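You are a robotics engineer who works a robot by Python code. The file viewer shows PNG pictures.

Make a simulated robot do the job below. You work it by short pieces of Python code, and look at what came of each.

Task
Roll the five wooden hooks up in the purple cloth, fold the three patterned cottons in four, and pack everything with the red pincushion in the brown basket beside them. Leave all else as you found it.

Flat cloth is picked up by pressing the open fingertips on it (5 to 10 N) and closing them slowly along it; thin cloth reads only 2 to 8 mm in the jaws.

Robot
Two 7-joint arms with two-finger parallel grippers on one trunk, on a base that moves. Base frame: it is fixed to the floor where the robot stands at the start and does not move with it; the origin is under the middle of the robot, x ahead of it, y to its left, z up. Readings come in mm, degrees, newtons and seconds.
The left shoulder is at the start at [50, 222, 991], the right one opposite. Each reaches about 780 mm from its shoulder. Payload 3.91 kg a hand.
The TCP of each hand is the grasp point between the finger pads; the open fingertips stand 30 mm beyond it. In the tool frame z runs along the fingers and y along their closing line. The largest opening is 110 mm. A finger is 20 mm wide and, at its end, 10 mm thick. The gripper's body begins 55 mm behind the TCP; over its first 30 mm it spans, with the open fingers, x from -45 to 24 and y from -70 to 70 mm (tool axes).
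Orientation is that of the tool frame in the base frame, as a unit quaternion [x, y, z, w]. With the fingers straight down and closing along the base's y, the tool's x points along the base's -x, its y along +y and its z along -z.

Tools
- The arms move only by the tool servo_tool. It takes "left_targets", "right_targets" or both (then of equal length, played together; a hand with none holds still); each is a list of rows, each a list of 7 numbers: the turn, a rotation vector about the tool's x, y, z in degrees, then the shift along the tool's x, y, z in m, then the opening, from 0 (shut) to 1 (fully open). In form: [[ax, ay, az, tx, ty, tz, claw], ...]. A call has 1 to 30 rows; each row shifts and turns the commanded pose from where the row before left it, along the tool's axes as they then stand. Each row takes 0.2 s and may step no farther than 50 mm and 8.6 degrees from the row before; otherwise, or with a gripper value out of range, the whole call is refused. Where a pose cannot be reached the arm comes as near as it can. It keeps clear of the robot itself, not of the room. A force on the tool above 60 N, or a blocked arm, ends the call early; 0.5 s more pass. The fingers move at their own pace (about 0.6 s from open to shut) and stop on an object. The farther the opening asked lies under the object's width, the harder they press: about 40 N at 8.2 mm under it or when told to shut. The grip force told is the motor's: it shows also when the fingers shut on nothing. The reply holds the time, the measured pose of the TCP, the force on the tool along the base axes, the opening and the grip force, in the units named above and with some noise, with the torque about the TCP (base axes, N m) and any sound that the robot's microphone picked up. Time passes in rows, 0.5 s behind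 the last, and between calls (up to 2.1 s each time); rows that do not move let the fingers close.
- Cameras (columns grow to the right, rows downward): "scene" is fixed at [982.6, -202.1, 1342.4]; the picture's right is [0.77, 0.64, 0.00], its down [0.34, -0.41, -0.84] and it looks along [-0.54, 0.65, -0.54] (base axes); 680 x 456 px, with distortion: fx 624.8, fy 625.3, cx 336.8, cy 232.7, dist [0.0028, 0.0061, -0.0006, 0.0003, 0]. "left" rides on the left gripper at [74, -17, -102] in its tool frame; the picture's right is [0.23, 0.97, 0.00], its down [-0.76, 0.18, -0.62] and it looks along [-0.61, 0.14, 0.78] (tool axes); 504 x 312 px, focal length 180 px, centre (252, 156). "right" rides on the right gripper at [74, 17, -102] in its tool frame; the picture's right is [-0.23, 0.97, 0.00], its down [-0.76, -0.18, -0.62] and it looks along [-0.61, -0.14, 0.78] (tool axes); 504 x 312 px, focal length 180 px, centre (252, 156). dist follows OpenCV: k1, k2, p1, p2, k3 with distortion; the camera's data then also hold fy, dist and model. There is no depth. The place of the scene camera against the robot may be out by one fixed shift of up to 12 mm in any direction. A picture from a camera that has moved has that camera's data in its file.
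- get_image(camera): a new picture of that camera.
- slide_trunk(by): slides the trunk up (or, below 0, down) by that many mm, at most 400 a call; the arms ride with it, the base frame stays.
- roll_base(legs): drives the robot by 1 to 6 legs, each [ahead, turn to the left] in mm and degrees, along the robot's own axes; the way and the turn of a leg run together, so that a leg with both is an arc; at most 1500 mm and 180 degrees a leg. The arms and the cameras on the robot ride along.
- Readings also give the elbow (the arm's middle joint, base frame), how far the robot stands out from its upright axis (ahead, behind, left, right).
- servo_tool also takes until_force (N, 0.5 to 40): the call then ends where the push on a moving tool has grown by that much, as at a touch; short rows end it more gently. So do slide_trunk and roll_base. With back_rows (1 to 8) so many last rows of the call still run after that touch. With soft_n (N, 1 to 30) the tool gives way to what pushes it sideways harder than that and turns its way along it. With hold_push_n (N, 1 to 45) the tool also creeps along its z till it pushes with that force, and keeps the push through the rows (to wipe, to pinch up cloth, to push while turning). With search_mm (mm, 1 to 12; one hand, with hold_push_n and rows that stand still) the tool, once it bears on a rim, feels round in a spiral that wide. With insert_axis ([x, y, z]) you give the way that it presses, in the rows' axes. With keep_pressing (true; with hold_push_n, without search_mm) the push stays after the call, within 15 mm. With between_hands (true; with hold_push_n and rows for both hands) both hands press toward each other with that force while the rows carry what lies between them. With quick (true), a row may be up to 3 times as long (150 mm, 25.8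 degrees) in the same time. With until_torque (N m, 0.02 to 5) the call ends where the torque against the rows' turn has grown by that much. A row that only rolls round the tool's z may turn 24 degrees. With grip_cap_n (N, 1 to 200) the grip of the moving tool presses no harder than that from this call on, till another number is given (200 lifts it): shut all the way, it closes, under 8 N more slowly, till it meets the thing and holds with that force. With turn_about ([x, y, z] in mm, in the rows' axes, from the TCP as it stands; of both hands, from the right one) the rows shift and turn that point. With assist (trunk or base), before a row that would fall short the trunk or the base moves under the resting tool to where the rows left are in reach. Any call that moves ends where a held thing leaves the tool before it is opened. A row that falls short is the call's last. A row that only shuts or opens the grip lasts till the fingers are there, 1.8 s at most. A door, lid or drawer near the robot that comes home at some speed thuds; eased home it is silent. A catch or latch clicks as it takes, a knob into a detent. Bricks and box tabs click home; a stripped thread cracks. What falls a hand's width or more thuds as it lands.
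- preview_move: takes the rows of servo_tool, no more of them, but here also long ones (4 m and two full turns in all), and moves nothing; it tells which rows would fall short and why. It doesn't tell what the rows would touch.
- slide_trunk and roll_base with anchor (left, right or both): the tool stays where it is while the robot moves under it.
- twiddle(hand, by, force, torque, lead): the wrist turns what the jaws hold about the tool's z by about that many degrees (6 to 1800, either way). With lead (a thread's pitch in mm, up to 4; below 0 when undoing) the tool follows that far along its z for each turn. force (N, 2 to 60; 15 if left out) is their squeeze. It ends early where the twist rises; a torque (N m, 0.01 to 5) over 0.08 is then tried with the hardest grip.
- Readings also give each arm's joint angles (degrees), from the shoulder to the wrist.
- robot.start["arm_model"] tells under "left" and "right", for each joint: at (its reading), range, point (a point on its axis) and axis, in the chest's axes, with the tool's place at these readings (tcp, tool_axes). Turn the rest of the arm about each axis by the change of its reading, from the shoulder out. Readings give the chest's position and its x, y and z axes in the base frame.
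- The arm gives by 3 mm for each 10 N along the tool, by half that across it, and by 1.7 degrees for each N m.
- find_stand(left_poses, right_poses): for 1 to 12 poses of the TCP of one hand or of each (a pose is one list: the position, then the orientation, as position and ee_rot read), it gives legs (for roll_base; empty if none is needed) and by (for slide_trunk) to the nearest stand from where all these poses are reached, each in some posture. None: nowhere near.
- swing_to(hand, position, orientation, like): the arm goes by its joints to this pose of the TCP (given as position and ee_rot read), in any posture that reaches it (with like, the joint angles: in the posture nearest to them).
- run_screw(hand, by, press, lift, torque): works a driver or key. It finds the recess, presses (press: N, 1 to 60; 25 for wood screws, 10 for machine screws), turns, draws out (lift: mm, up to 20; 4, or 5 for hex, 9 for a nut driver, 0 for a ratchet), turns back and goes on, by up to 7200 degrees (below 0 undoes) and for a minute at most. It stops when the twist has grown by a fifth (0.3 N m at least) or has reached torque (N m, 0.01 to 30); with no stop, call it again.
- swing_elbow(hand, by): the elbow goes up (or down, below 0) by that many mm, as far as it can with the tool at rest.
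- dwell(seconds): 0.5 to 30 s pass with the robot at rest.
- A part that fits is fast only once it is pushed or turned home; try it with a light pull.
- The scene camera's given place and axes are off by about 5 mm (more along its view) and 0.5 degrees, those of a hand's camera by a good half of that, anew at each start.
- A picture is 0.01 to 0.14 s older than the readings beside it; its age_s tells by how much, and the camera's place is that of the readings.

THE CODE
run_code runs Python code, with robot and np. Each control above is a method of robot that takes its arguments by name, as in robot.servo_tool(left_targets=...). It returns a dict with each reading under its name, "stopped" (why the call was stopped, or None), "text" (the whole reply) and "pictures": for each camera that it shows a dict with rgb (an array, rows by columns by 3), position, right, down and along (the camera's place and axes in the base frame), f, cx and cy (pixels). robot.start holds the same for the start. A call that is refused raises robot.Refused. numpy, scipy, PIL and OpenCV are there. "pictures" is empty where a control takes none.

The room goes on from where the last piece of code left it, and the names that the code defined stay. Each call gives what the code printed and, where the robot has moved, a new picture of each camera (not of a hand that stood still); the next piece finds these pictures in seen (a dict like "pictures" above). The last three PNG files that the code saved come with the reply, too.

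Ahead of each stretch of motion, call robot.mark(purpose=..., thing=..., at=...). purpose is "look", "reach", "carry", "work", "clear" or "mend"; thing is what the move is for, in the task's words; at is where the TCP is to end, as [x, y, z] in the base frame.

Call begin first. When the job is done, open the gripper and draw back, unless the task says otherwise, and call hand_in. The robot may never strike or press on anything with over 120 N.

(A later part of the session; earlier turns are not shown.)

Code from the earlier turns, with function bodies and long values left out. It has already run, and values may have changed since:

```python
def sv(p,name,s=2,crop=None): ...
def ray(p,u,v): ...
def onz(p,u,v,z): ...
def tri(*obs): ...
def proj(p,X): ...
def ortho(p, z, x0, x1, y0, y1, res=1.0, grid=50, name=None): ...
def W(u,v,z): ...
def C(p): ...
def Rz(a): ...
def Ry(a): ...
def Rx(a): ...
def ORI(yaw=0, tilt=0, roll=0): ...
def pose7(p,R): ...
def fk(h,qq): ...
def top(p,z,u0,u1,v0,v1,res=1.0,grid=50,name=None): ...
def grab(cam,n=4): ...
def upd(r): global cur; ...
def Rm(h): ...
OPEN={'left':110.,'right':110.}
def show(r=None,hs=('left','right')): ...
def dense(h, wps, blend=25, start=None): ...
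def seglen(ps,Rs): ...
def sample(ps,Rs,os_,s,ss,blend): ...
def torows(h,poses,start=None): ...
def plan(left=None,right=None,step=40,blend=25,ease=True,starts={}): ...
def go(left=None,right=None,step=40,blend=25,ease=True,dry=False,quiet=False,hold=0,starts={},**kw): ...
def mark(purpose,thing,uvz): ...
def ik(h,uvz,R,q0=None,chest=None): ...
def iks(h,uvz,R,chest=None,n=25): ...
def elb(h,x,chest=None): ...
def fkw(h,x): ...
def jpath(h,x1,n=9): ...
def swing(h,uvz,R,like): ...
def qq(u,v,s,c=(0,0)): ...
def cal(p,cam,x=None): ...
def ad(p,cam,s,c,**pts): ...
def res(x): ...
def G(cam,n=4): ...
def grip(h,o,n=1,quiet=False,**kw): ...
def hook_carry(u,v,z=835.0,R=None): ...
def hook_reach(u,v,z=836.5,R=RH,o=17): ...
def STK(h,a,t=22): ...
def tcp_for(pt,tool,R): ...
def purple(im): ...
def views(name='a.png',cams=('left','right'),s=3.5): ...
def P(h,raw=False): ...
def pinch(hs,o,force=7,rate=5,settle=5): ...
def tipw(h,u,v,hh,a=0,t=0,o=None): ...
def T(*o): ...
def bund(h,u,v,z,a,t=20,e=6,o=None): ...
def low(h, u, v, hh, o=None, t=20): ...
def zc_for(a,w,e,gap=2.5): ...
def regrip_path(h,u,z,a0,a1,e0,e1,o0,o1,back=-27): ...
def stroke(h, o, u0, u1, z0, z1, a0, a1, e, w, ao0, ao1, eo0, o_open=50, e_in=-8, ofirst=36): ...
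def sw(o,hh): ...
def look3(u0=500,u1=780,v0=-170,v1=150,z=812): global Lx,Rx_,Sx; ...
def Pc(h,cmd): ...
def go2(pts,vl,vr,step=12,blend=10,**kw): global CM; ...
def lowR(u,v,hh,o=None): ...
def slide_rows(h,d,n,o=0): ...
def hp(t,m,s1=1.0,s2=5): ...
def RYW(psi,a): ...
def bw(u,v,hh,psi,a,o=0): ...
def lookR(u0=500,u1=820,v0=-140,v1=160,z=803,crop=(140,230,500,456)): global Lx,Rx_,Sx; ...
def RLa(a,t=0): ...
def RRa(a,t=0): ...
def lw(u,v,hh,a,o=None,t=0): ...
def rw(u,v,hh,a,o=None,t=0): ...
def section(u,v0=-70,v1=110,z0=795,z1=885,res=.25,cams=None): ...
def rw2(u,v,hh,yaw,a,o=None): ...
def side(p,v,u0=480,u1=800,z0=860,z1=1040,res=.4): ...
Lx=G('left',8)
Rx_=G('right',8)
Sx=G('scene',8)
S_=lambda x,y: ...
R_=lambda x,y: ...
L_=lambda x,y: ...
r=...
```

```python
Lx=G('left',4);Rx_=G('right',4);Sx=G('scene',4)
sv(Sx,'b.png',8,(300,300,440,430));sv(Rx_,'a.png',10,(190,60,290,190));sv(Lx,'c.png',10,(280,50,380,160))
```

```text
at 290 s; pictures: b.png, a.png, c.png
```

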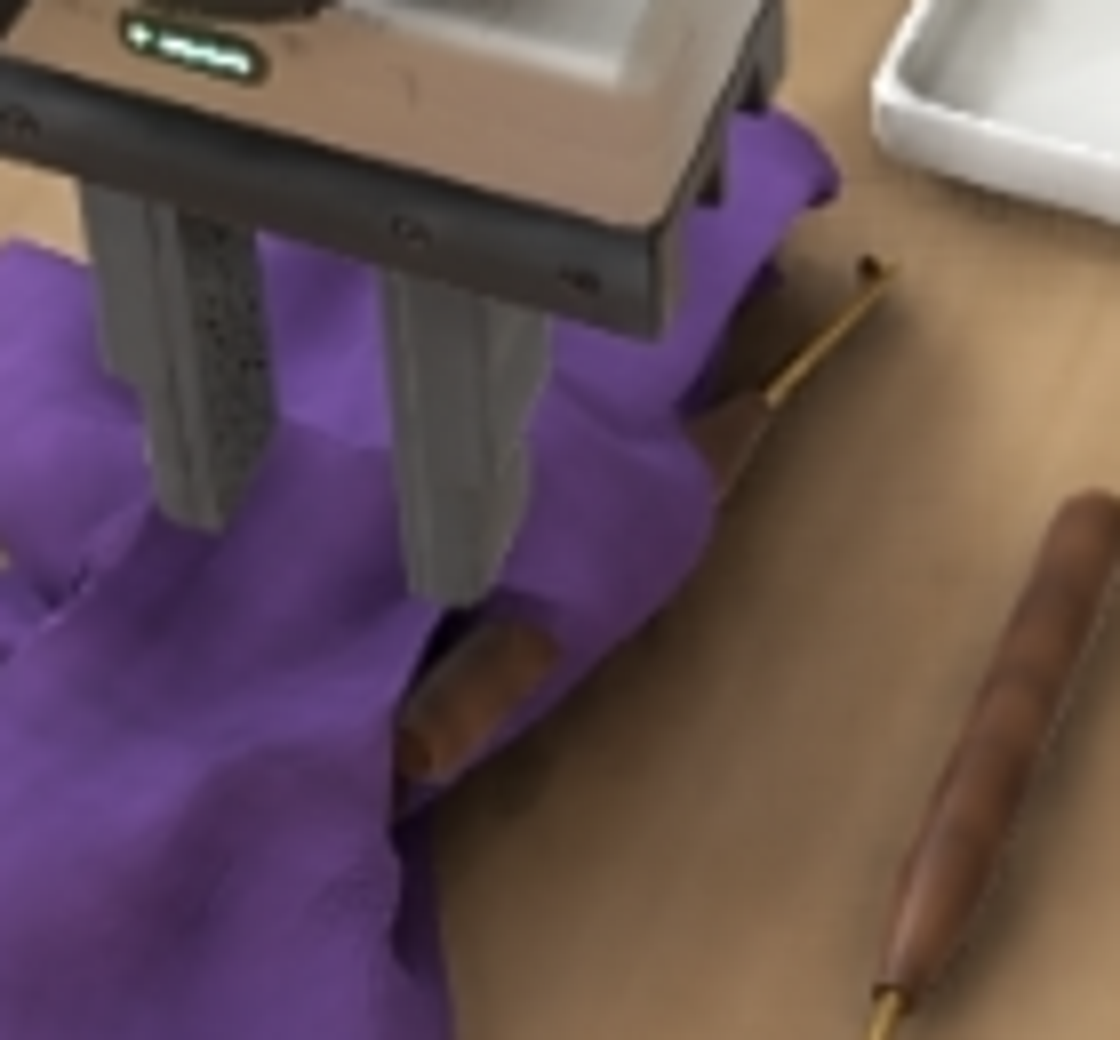

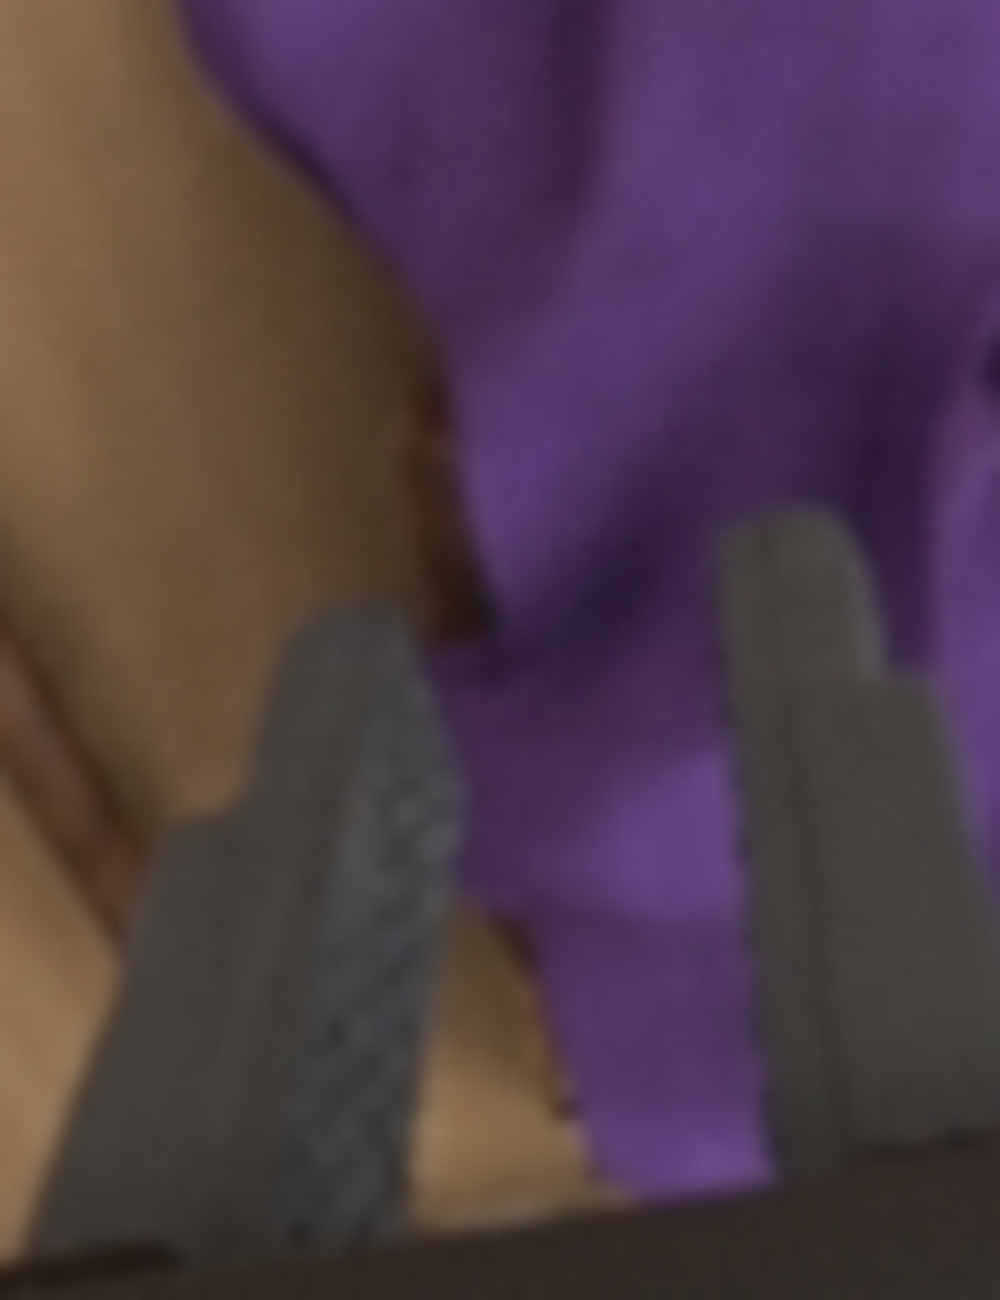

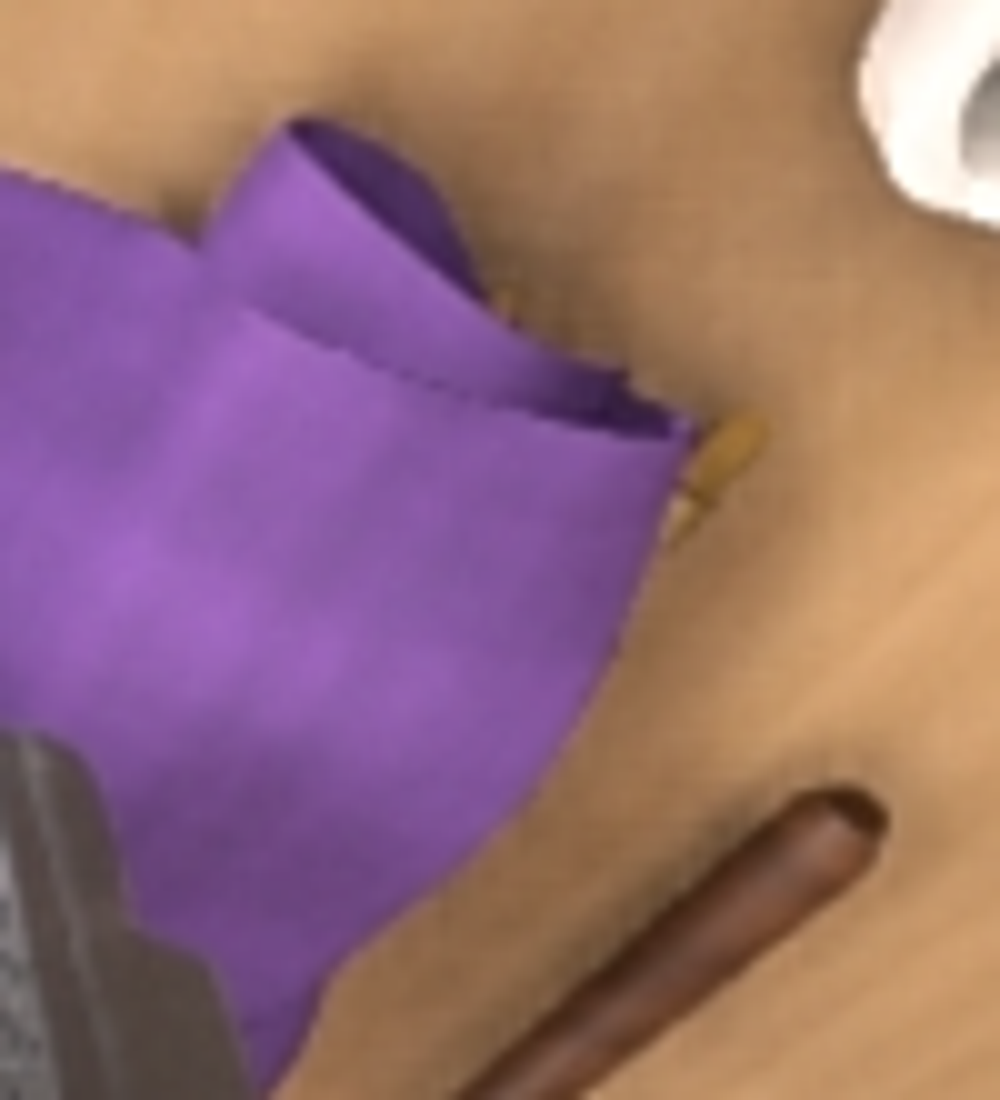

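```python
mark('reach','the purple cloth',low('right',630,-56,0,36)[0])
r=go(right=[low('right',650,-50,55,36,15),low('right',629,-58,30,36,15)],left=[low('left',648,104,38,40),low('left',650,108,30,40)],step=30)
lookR(u0=560,u1=760,v0=-130,v1=170,z=806)
```

```text
left uvz [649.4 109.2 863.1] z [ 0.   -0.34 -0.94] y [1.   0.01 0.  ] F [-0.1 -2.4  0.8] w 41.2 g 0.2 q [88, 23, -78, 96, 95, -82, -17] el [544. 437. 985.]
right uvz [629.3 -56.  862.7] z [-0.    0.26 -0.97] y [-1.  0.  0.] F [-2.3 -0.   0.1] w 37.0 g 0.0 q [92, 53, -83, 109, 103, -86, -33] el [ 455. -331. 1003.]
  > left joints allow a turn about the tool's z of: [150.0, -190.0]
  > right joints allow a turn about the tool's z of: [210.0, -140.0]
  > stops so far: 2, the hardest at 92 N
t 291.0 chest [211. 117. 992.]
at 291 s; pictures: scene, right, left, a.png, b.png, c.png
```

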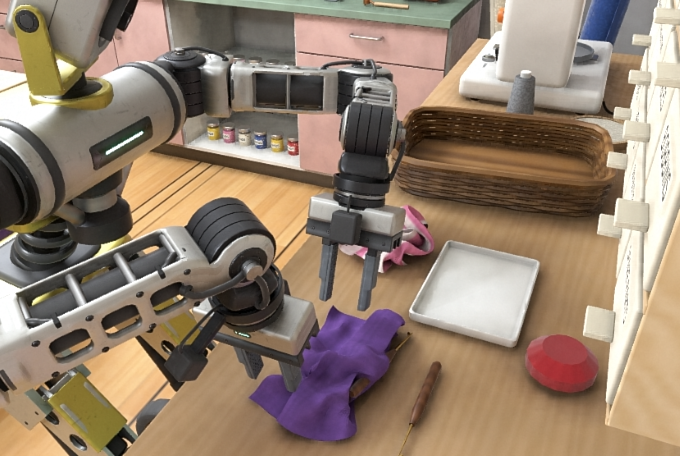

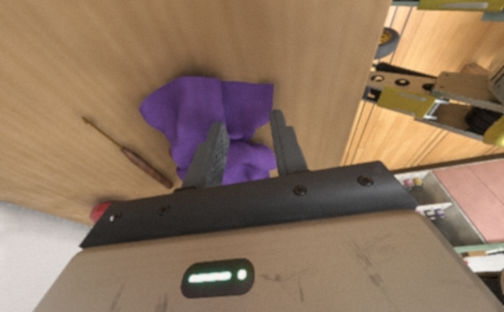

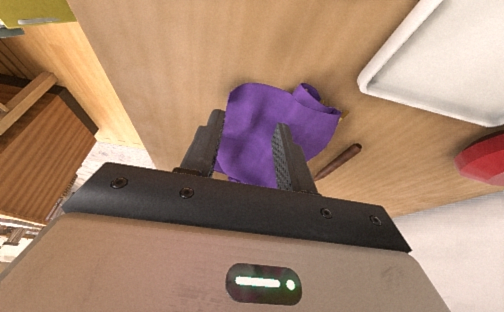

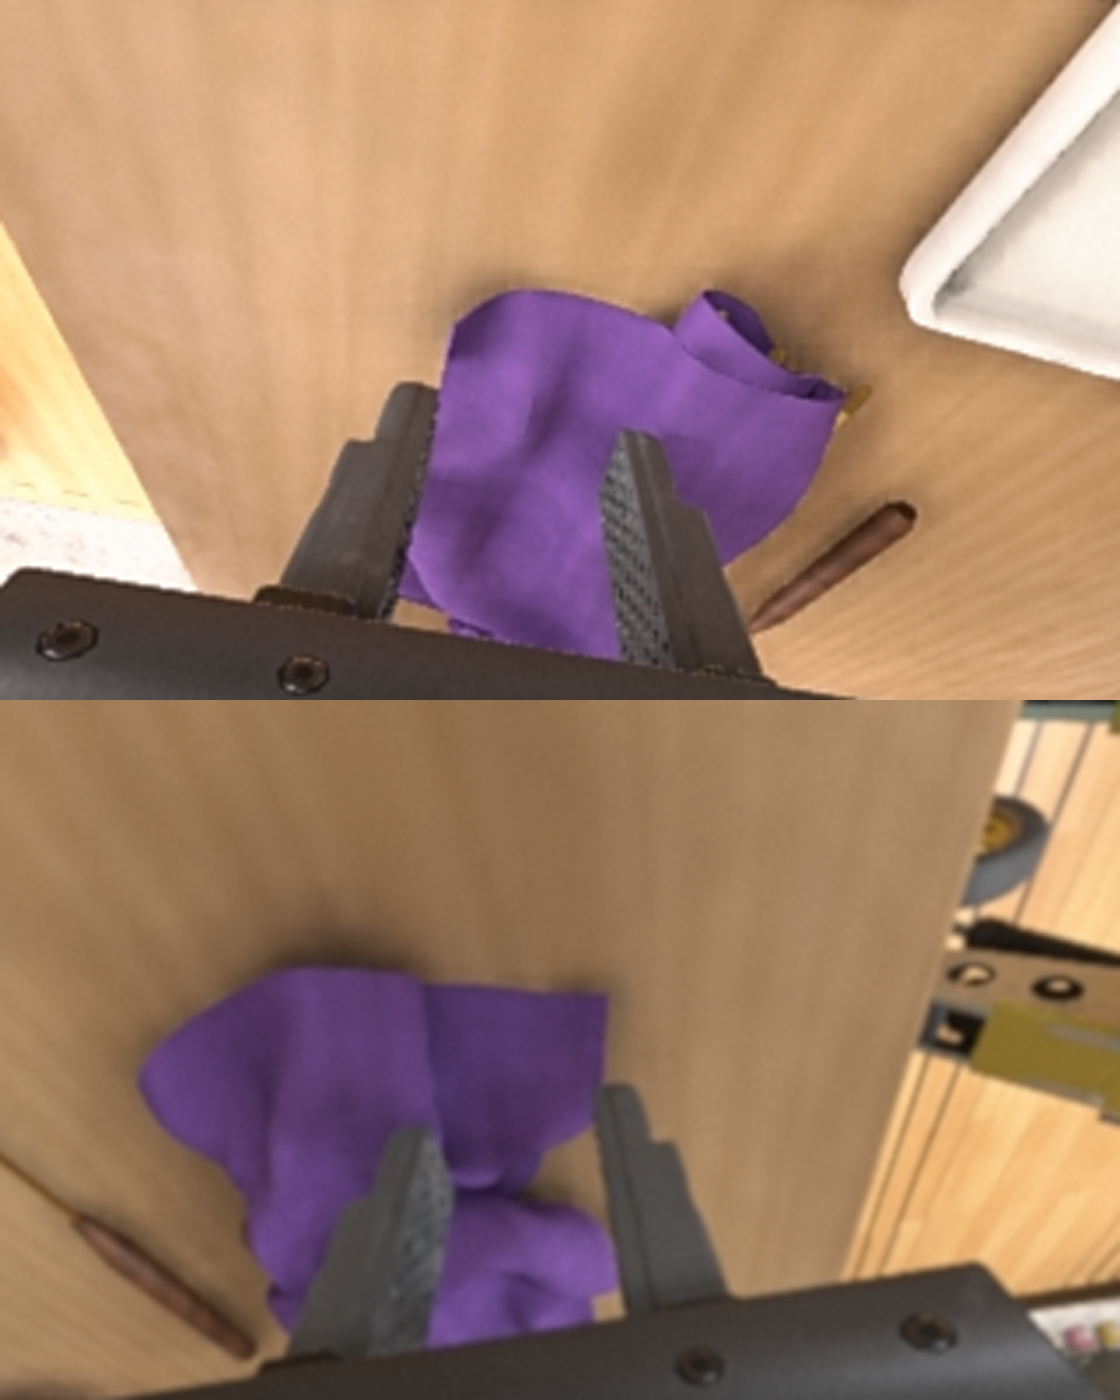

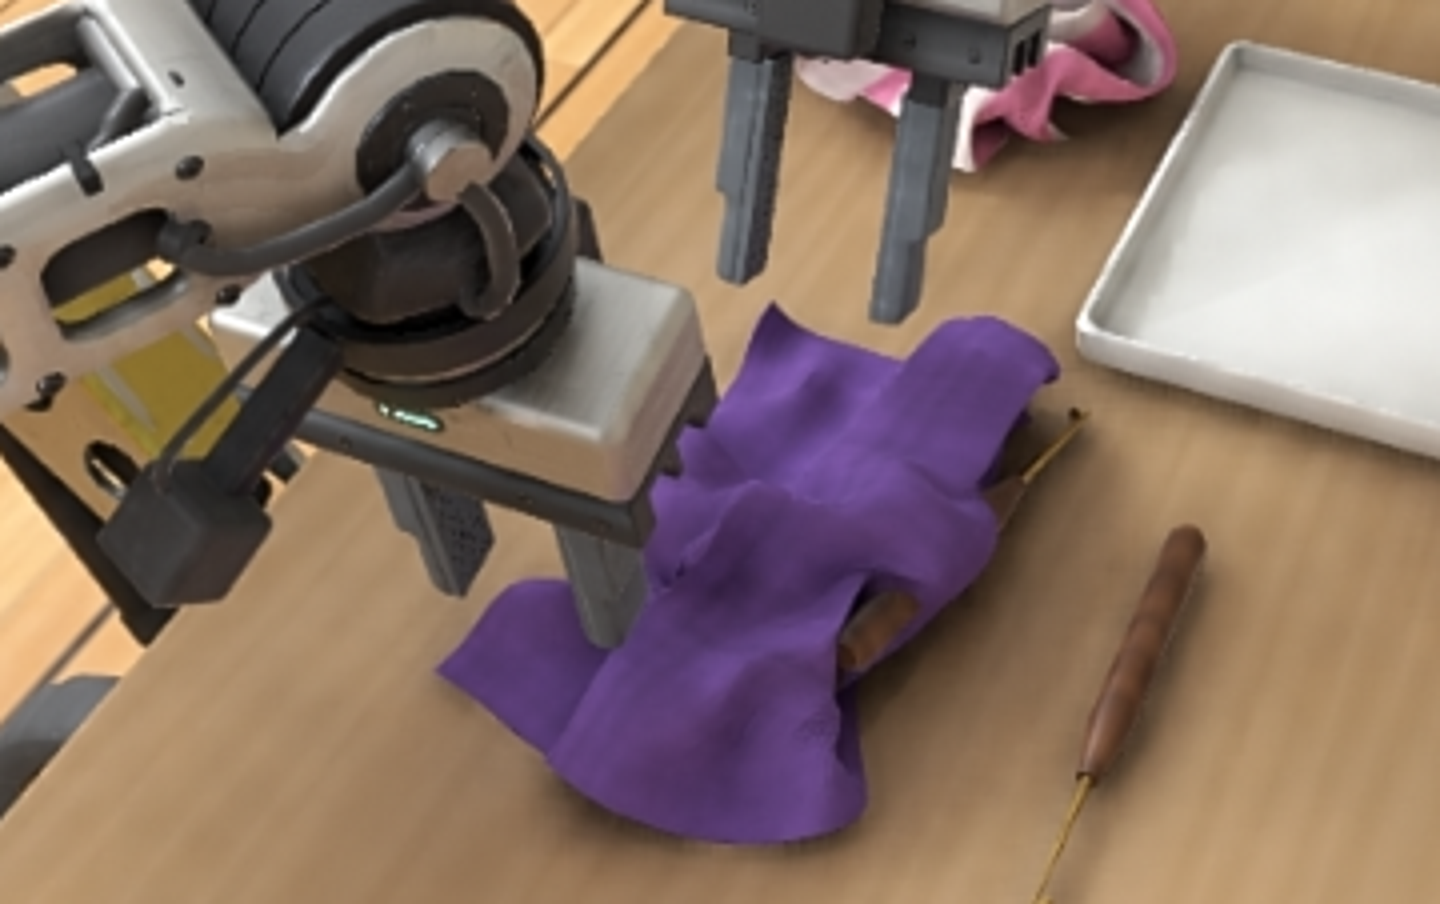

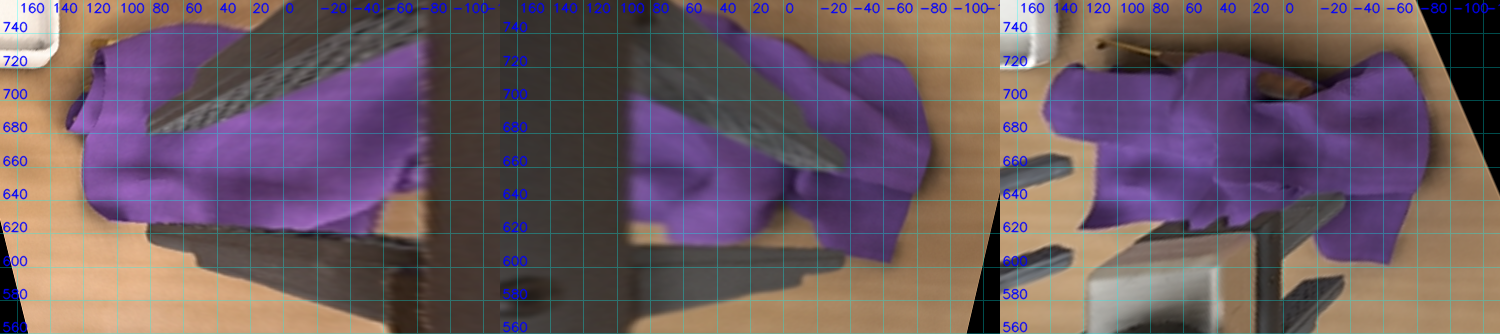

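```python
r=go(right=[low('right',625,-58,12,36,15)],left=[low('left',648,112,14,40)],step=12,quiet=True)
assert not r['stopped']
r=go(right=[low('right',625,-58,2,36,15)],left=[low('left',648,112,2,40)],step=4,until_force=6)
mark('mend','the purple cloth',low('right',700,-90,260,0,15)[0])
r=upd(robot.servo_tool(left_targets=[[0]*6+[40/110]]*4,right_targets=[[0]*6+[36/110]]*4,hold_push_n=7));show(r)
seq=[.8,.6,.4,.2,0,0]
r=upd(robot.servo_tool(left_targets=[[0]*6+[40*s/110] for s in seq],right_targets=[[0]*6+[36*s/110] for s in seq],hold_push_n=7));show(r)
OPEN['left']=OPEN['right']=0
lookR(u0=560,u1=760,v0=-130,v1=170,z=806)
```

```text
left uvz [648.1 112.6 834.4] z [-0.   -0.33 -0.94] y [ 1. -0. -0.] F [-0.4 -2.5  0.9] w 38.4 g 0.1 q [85, 24, -79, 96, 92, -80, -18] el [541. 441. 970.]
right uvz [624.4 -56.5 834.5] z [ 0.    0.26 -0.97] y [-1. -0. -0.] F [-2.6  0.   0.9] w 36.1 g 0.0 q [89, 54, -84, 111, 100, -83, -33] el [ 452. -335.  991.]
  > left joints allow a turn about the tool's z of: [150.0, -190.0]
  > right joints allow a turn about the tool's z of: [200.0, -140.0]
  > stops so far: 2, the hardest at 92 N
t 293.4 chest [211. 117. 992.]
left uvz [648.2 111.9 833.2] z [ 0.   -0.34 -0.94] y [ 1. -0.  0.] F [-0.  -1.   8.4] w 38.4 g 0.0 q [85, 24, -80, 96, 92, -80, -18] el [541. 440. 969.]
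right uvz [624.1 -55.3 832.7] z [ 0.01  0.26 -0.97] y [-1.    0.   -0.01] F [-3.2 -1.5  6.8] w 36.1 g 0.1 q [89, 54, -84, 111, 99, -82, -33] el [ 452. -335.  990.]
  > left joints allow a turn about the tool's z of: [150.0, -190.0]
  > right joints allow a turn about the tool's z of: [200.0, -140.0]
  > stops so far: 2, the hardest at 92 N
t 294.4 chest [210. 117. 992.]
left uvz [648.4 111.2 833.2] z [ 0.   -0.34 -0.94] y [ 1. -0.  0.] F [-1.1 -1.6  8.7] w 2.0 g 40.2 q [84, 24, -79, 96, 92, -80, -18] el [541. 440. 968.]
right uvz [624.8 -54.6 832.8] z [ 0.01  0.26 -0.97] y [-1.    0.   -0.01] F [-2.5 -1.6  7.5] w 2.0 g 29.6 q [89, 54, -84, 111, 99, -82, -33] el [ 452. -334.  990.]
  > left joints allow a turn about the tool's z of: [150.0, -190.0]
  > right joints allow a turn about the tool's z of: [200.0, -140.0]
  > stops so far: 2, the hardest at 92 N
t 296.0 chest [210. 117. 992.]
at 296 s; pictures: scene, right, left, a.png, b.png, c.png
```

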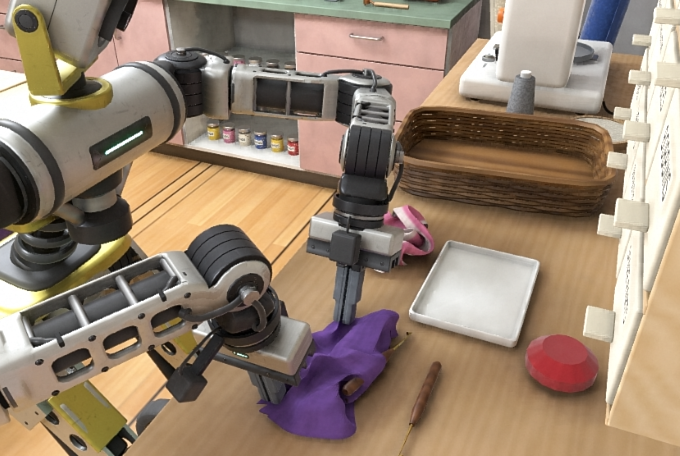

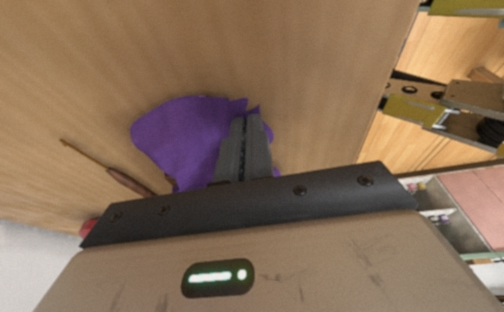

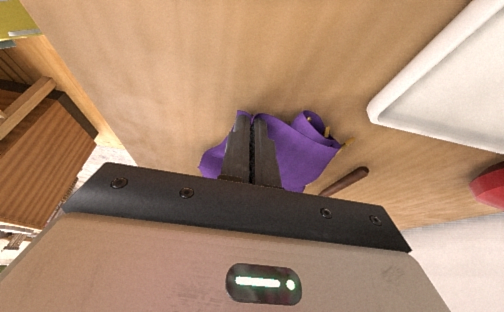

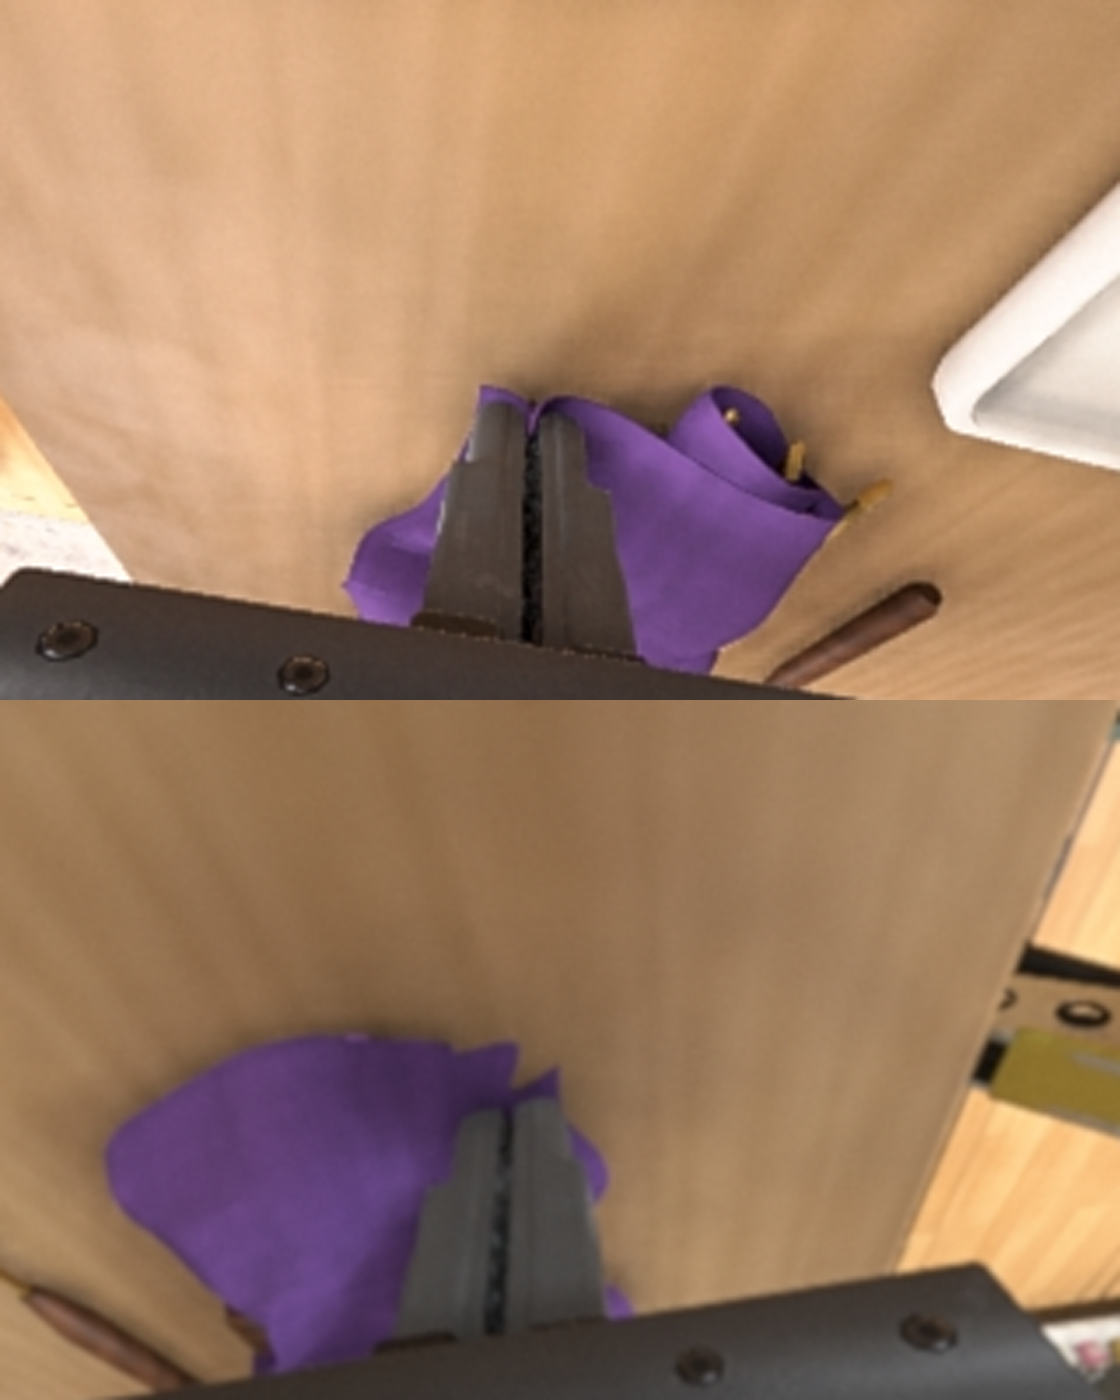

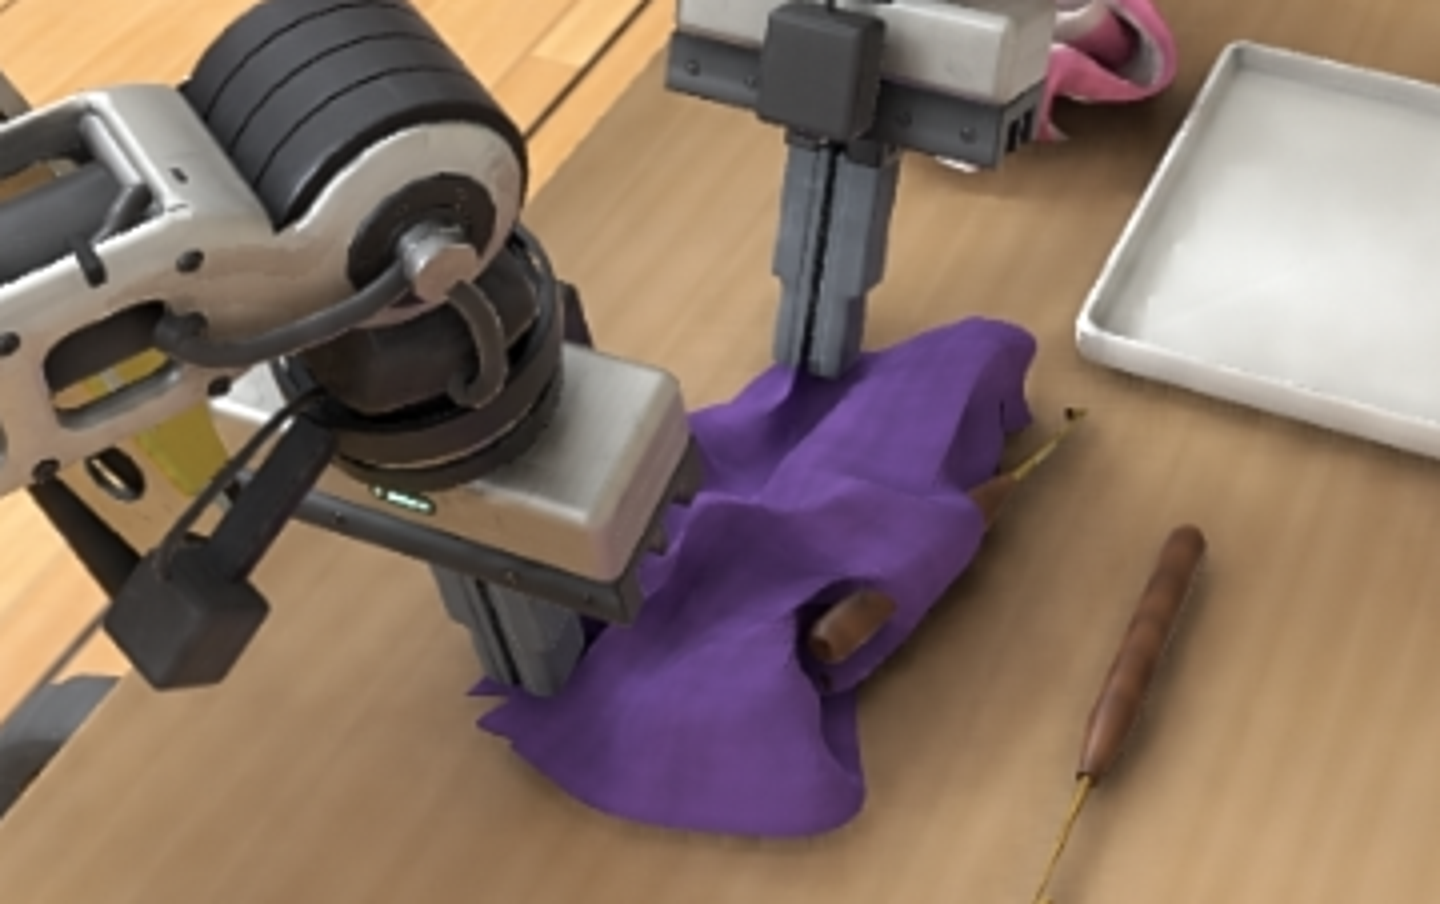

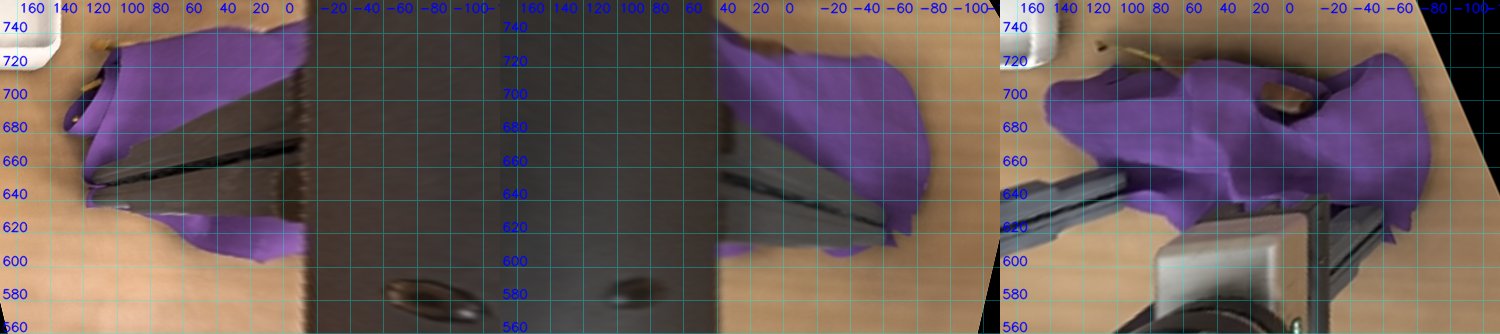

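```python
r=go(left=[low('left',655,110,40,0),low('left',690,106,115,0)],right=[low('right',645,-66,40,0,15),low('right',690,-88,115,0,15)],step=14)
lookR(u0=560,u1=820,v0=-150,v1=170,z=806,crop=(200,200,500,456))
```

```text
left uvz [690.1 107.5 947. ] z [ 0.   -0.34 -0.94] y [ 1. -0.  0.] F [-0.2 -1.7 -0.1] w 2.0 g 40.2 q [96, 16, -72, 78, 100, -92, -25] el [ 550.  404. 1026.]
right uvz [690.1 -86.9 947.3] z [-0.    0.26 -0.96] y [-1.  0.  0.] F [-2.  -0.  -0.7] w 1.7 g 28.4 q [100, 46, -79, 87, 108, -98, -45] el [ 477. -306. 1035.]
  > left joints allow a turn about the tool's z of: [140.0, -200.0]
  > right joints allow a turn about the tool's z of: [220.0, -130.0]
  > stops so far: 2, the hardest at 92 N
t 298.7 chest [211. 117. 991.]
at 299 s; pictures: scene, right, left, a.png, b.png, c.png
```

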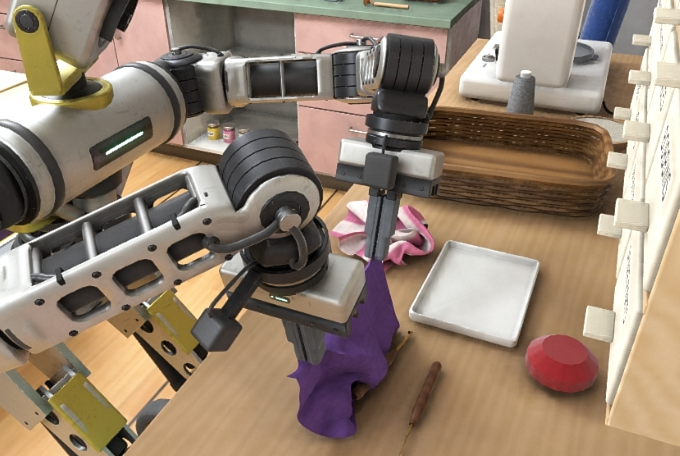

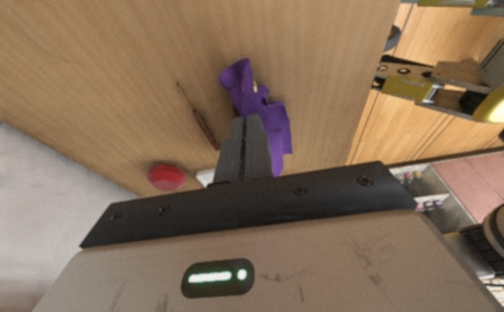

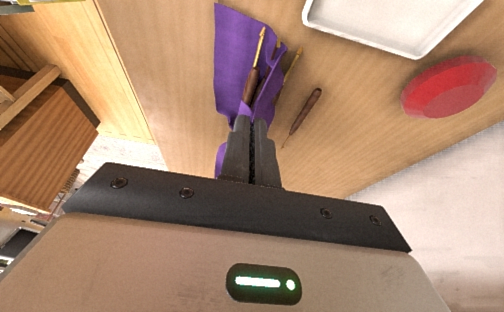

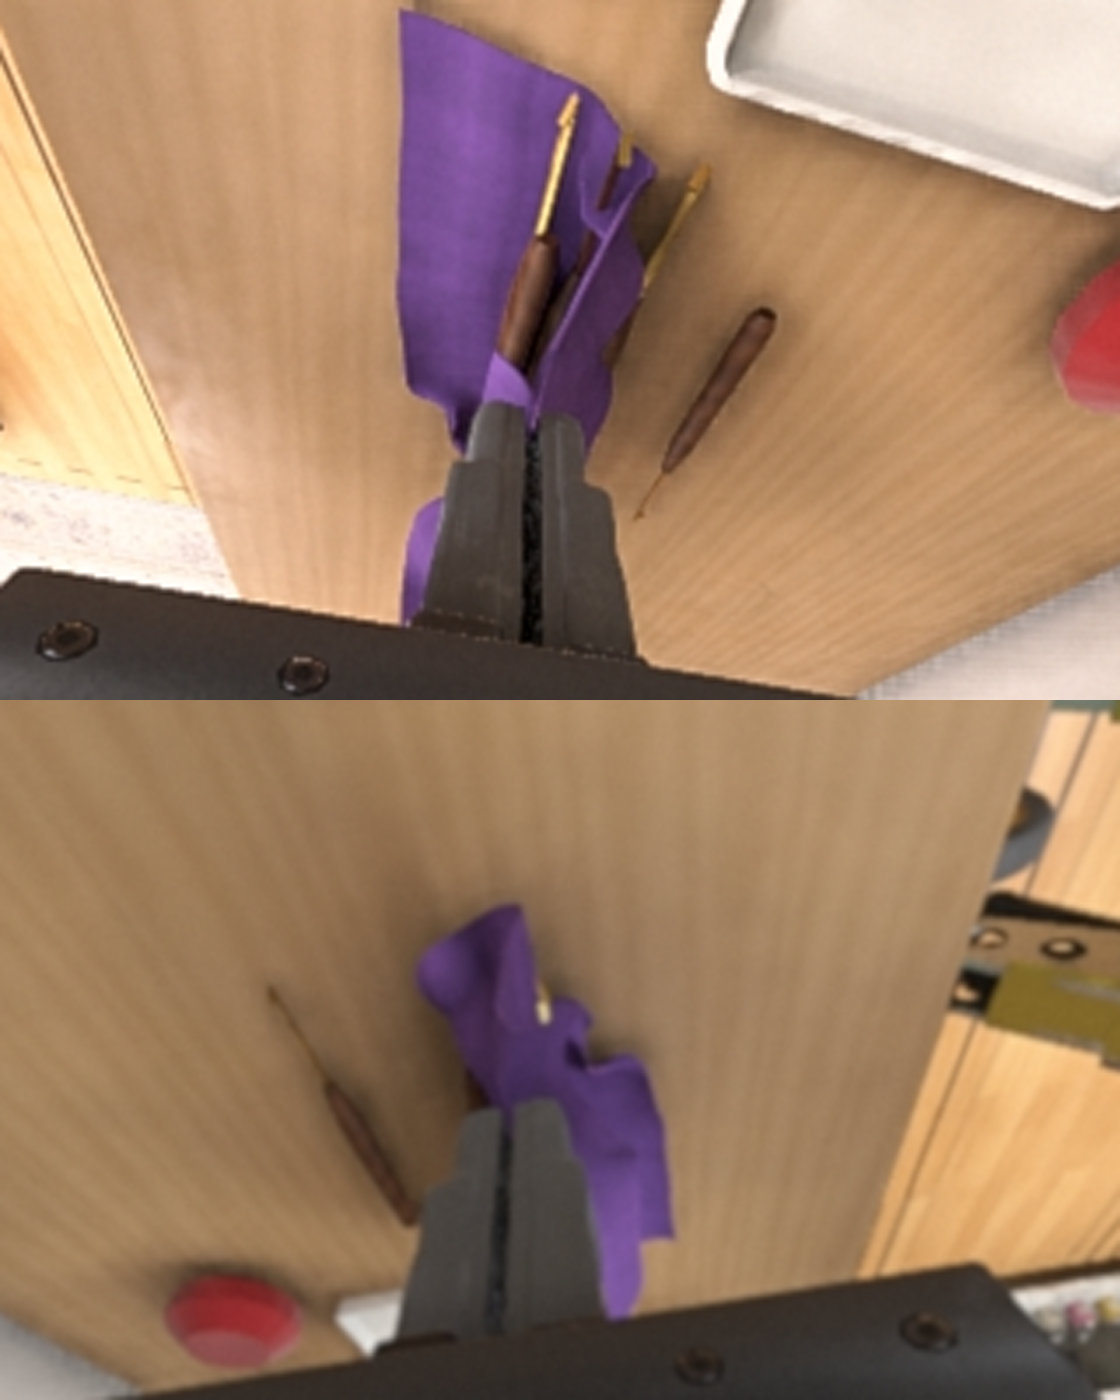

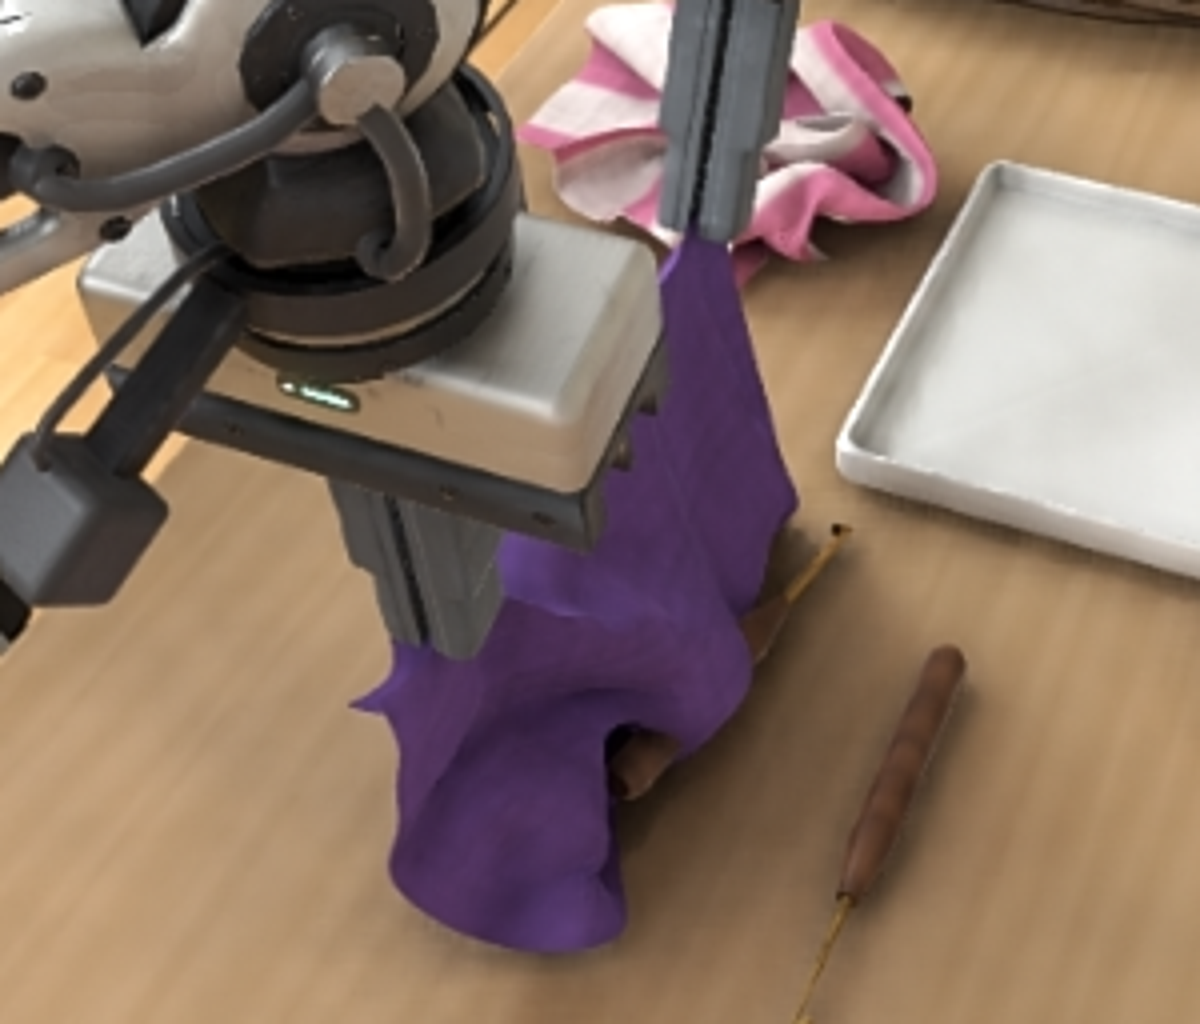

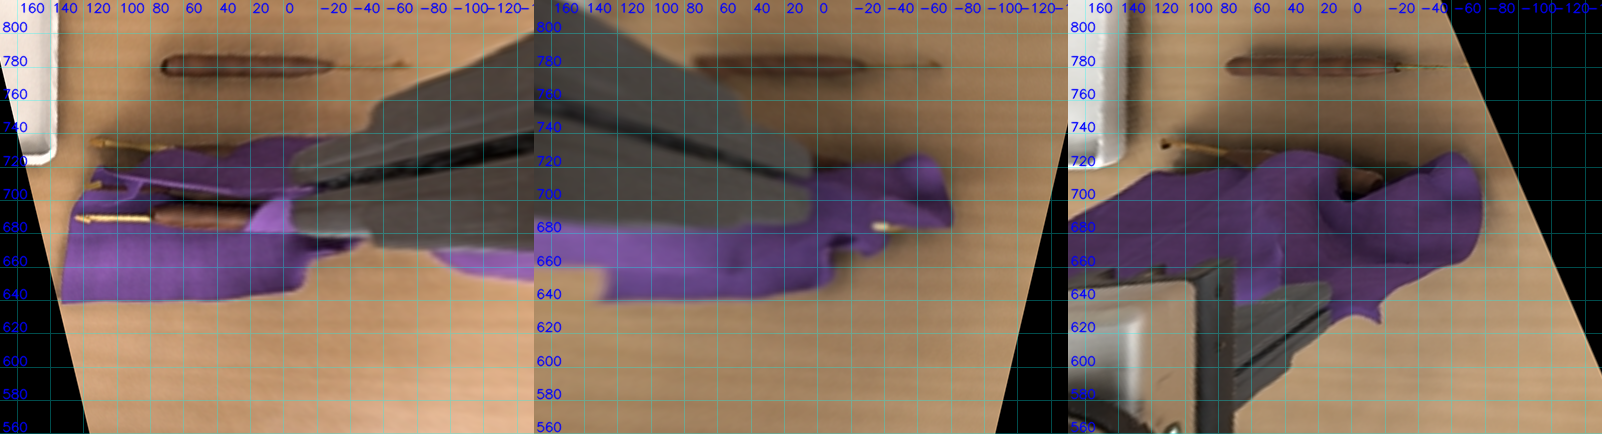

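```python
r=go(left=[low('left',712,104,185,0)],right=[low('right',712,-92,185,0,15)],step=9)
lookR(u0=560,u1=820,v0=-150,v1=170,z=806,crop=(200,200,500,456))
```

```text
left uvz [ 711.2  104.4 1017.4] z [ 0.   -0.34 -0.94] y [ 1. -0.  0.] F [-0.7 -0.3 -1.5] w 2.0 g 40.6 q [104, 10, -70, 62, 103, -99, -31] el [ 548.  371. 1069.]
right uvz [ 711.6  -89.7 1016.9] z [-0.    0.25 -0.97] y [-1. -0.  0.] F [-1.1 -1.2 -1.6] w 1.7 g 28.9 q [107, 38, -76, 72, 108, -108, -49] el [ 494. -275. 1069.]
  > left joints allow a turn about the tool's z of: [140.0, -210.0]
  > right joints allow a turn about the tool's z of: [230.0, -120.0]
  > stops so far: 2, the hardest at 92 N
t 301.3 chest [211. 117. 993.]
at 302 s; pictures: scene, right, left, a.png, b.png, c.png
```

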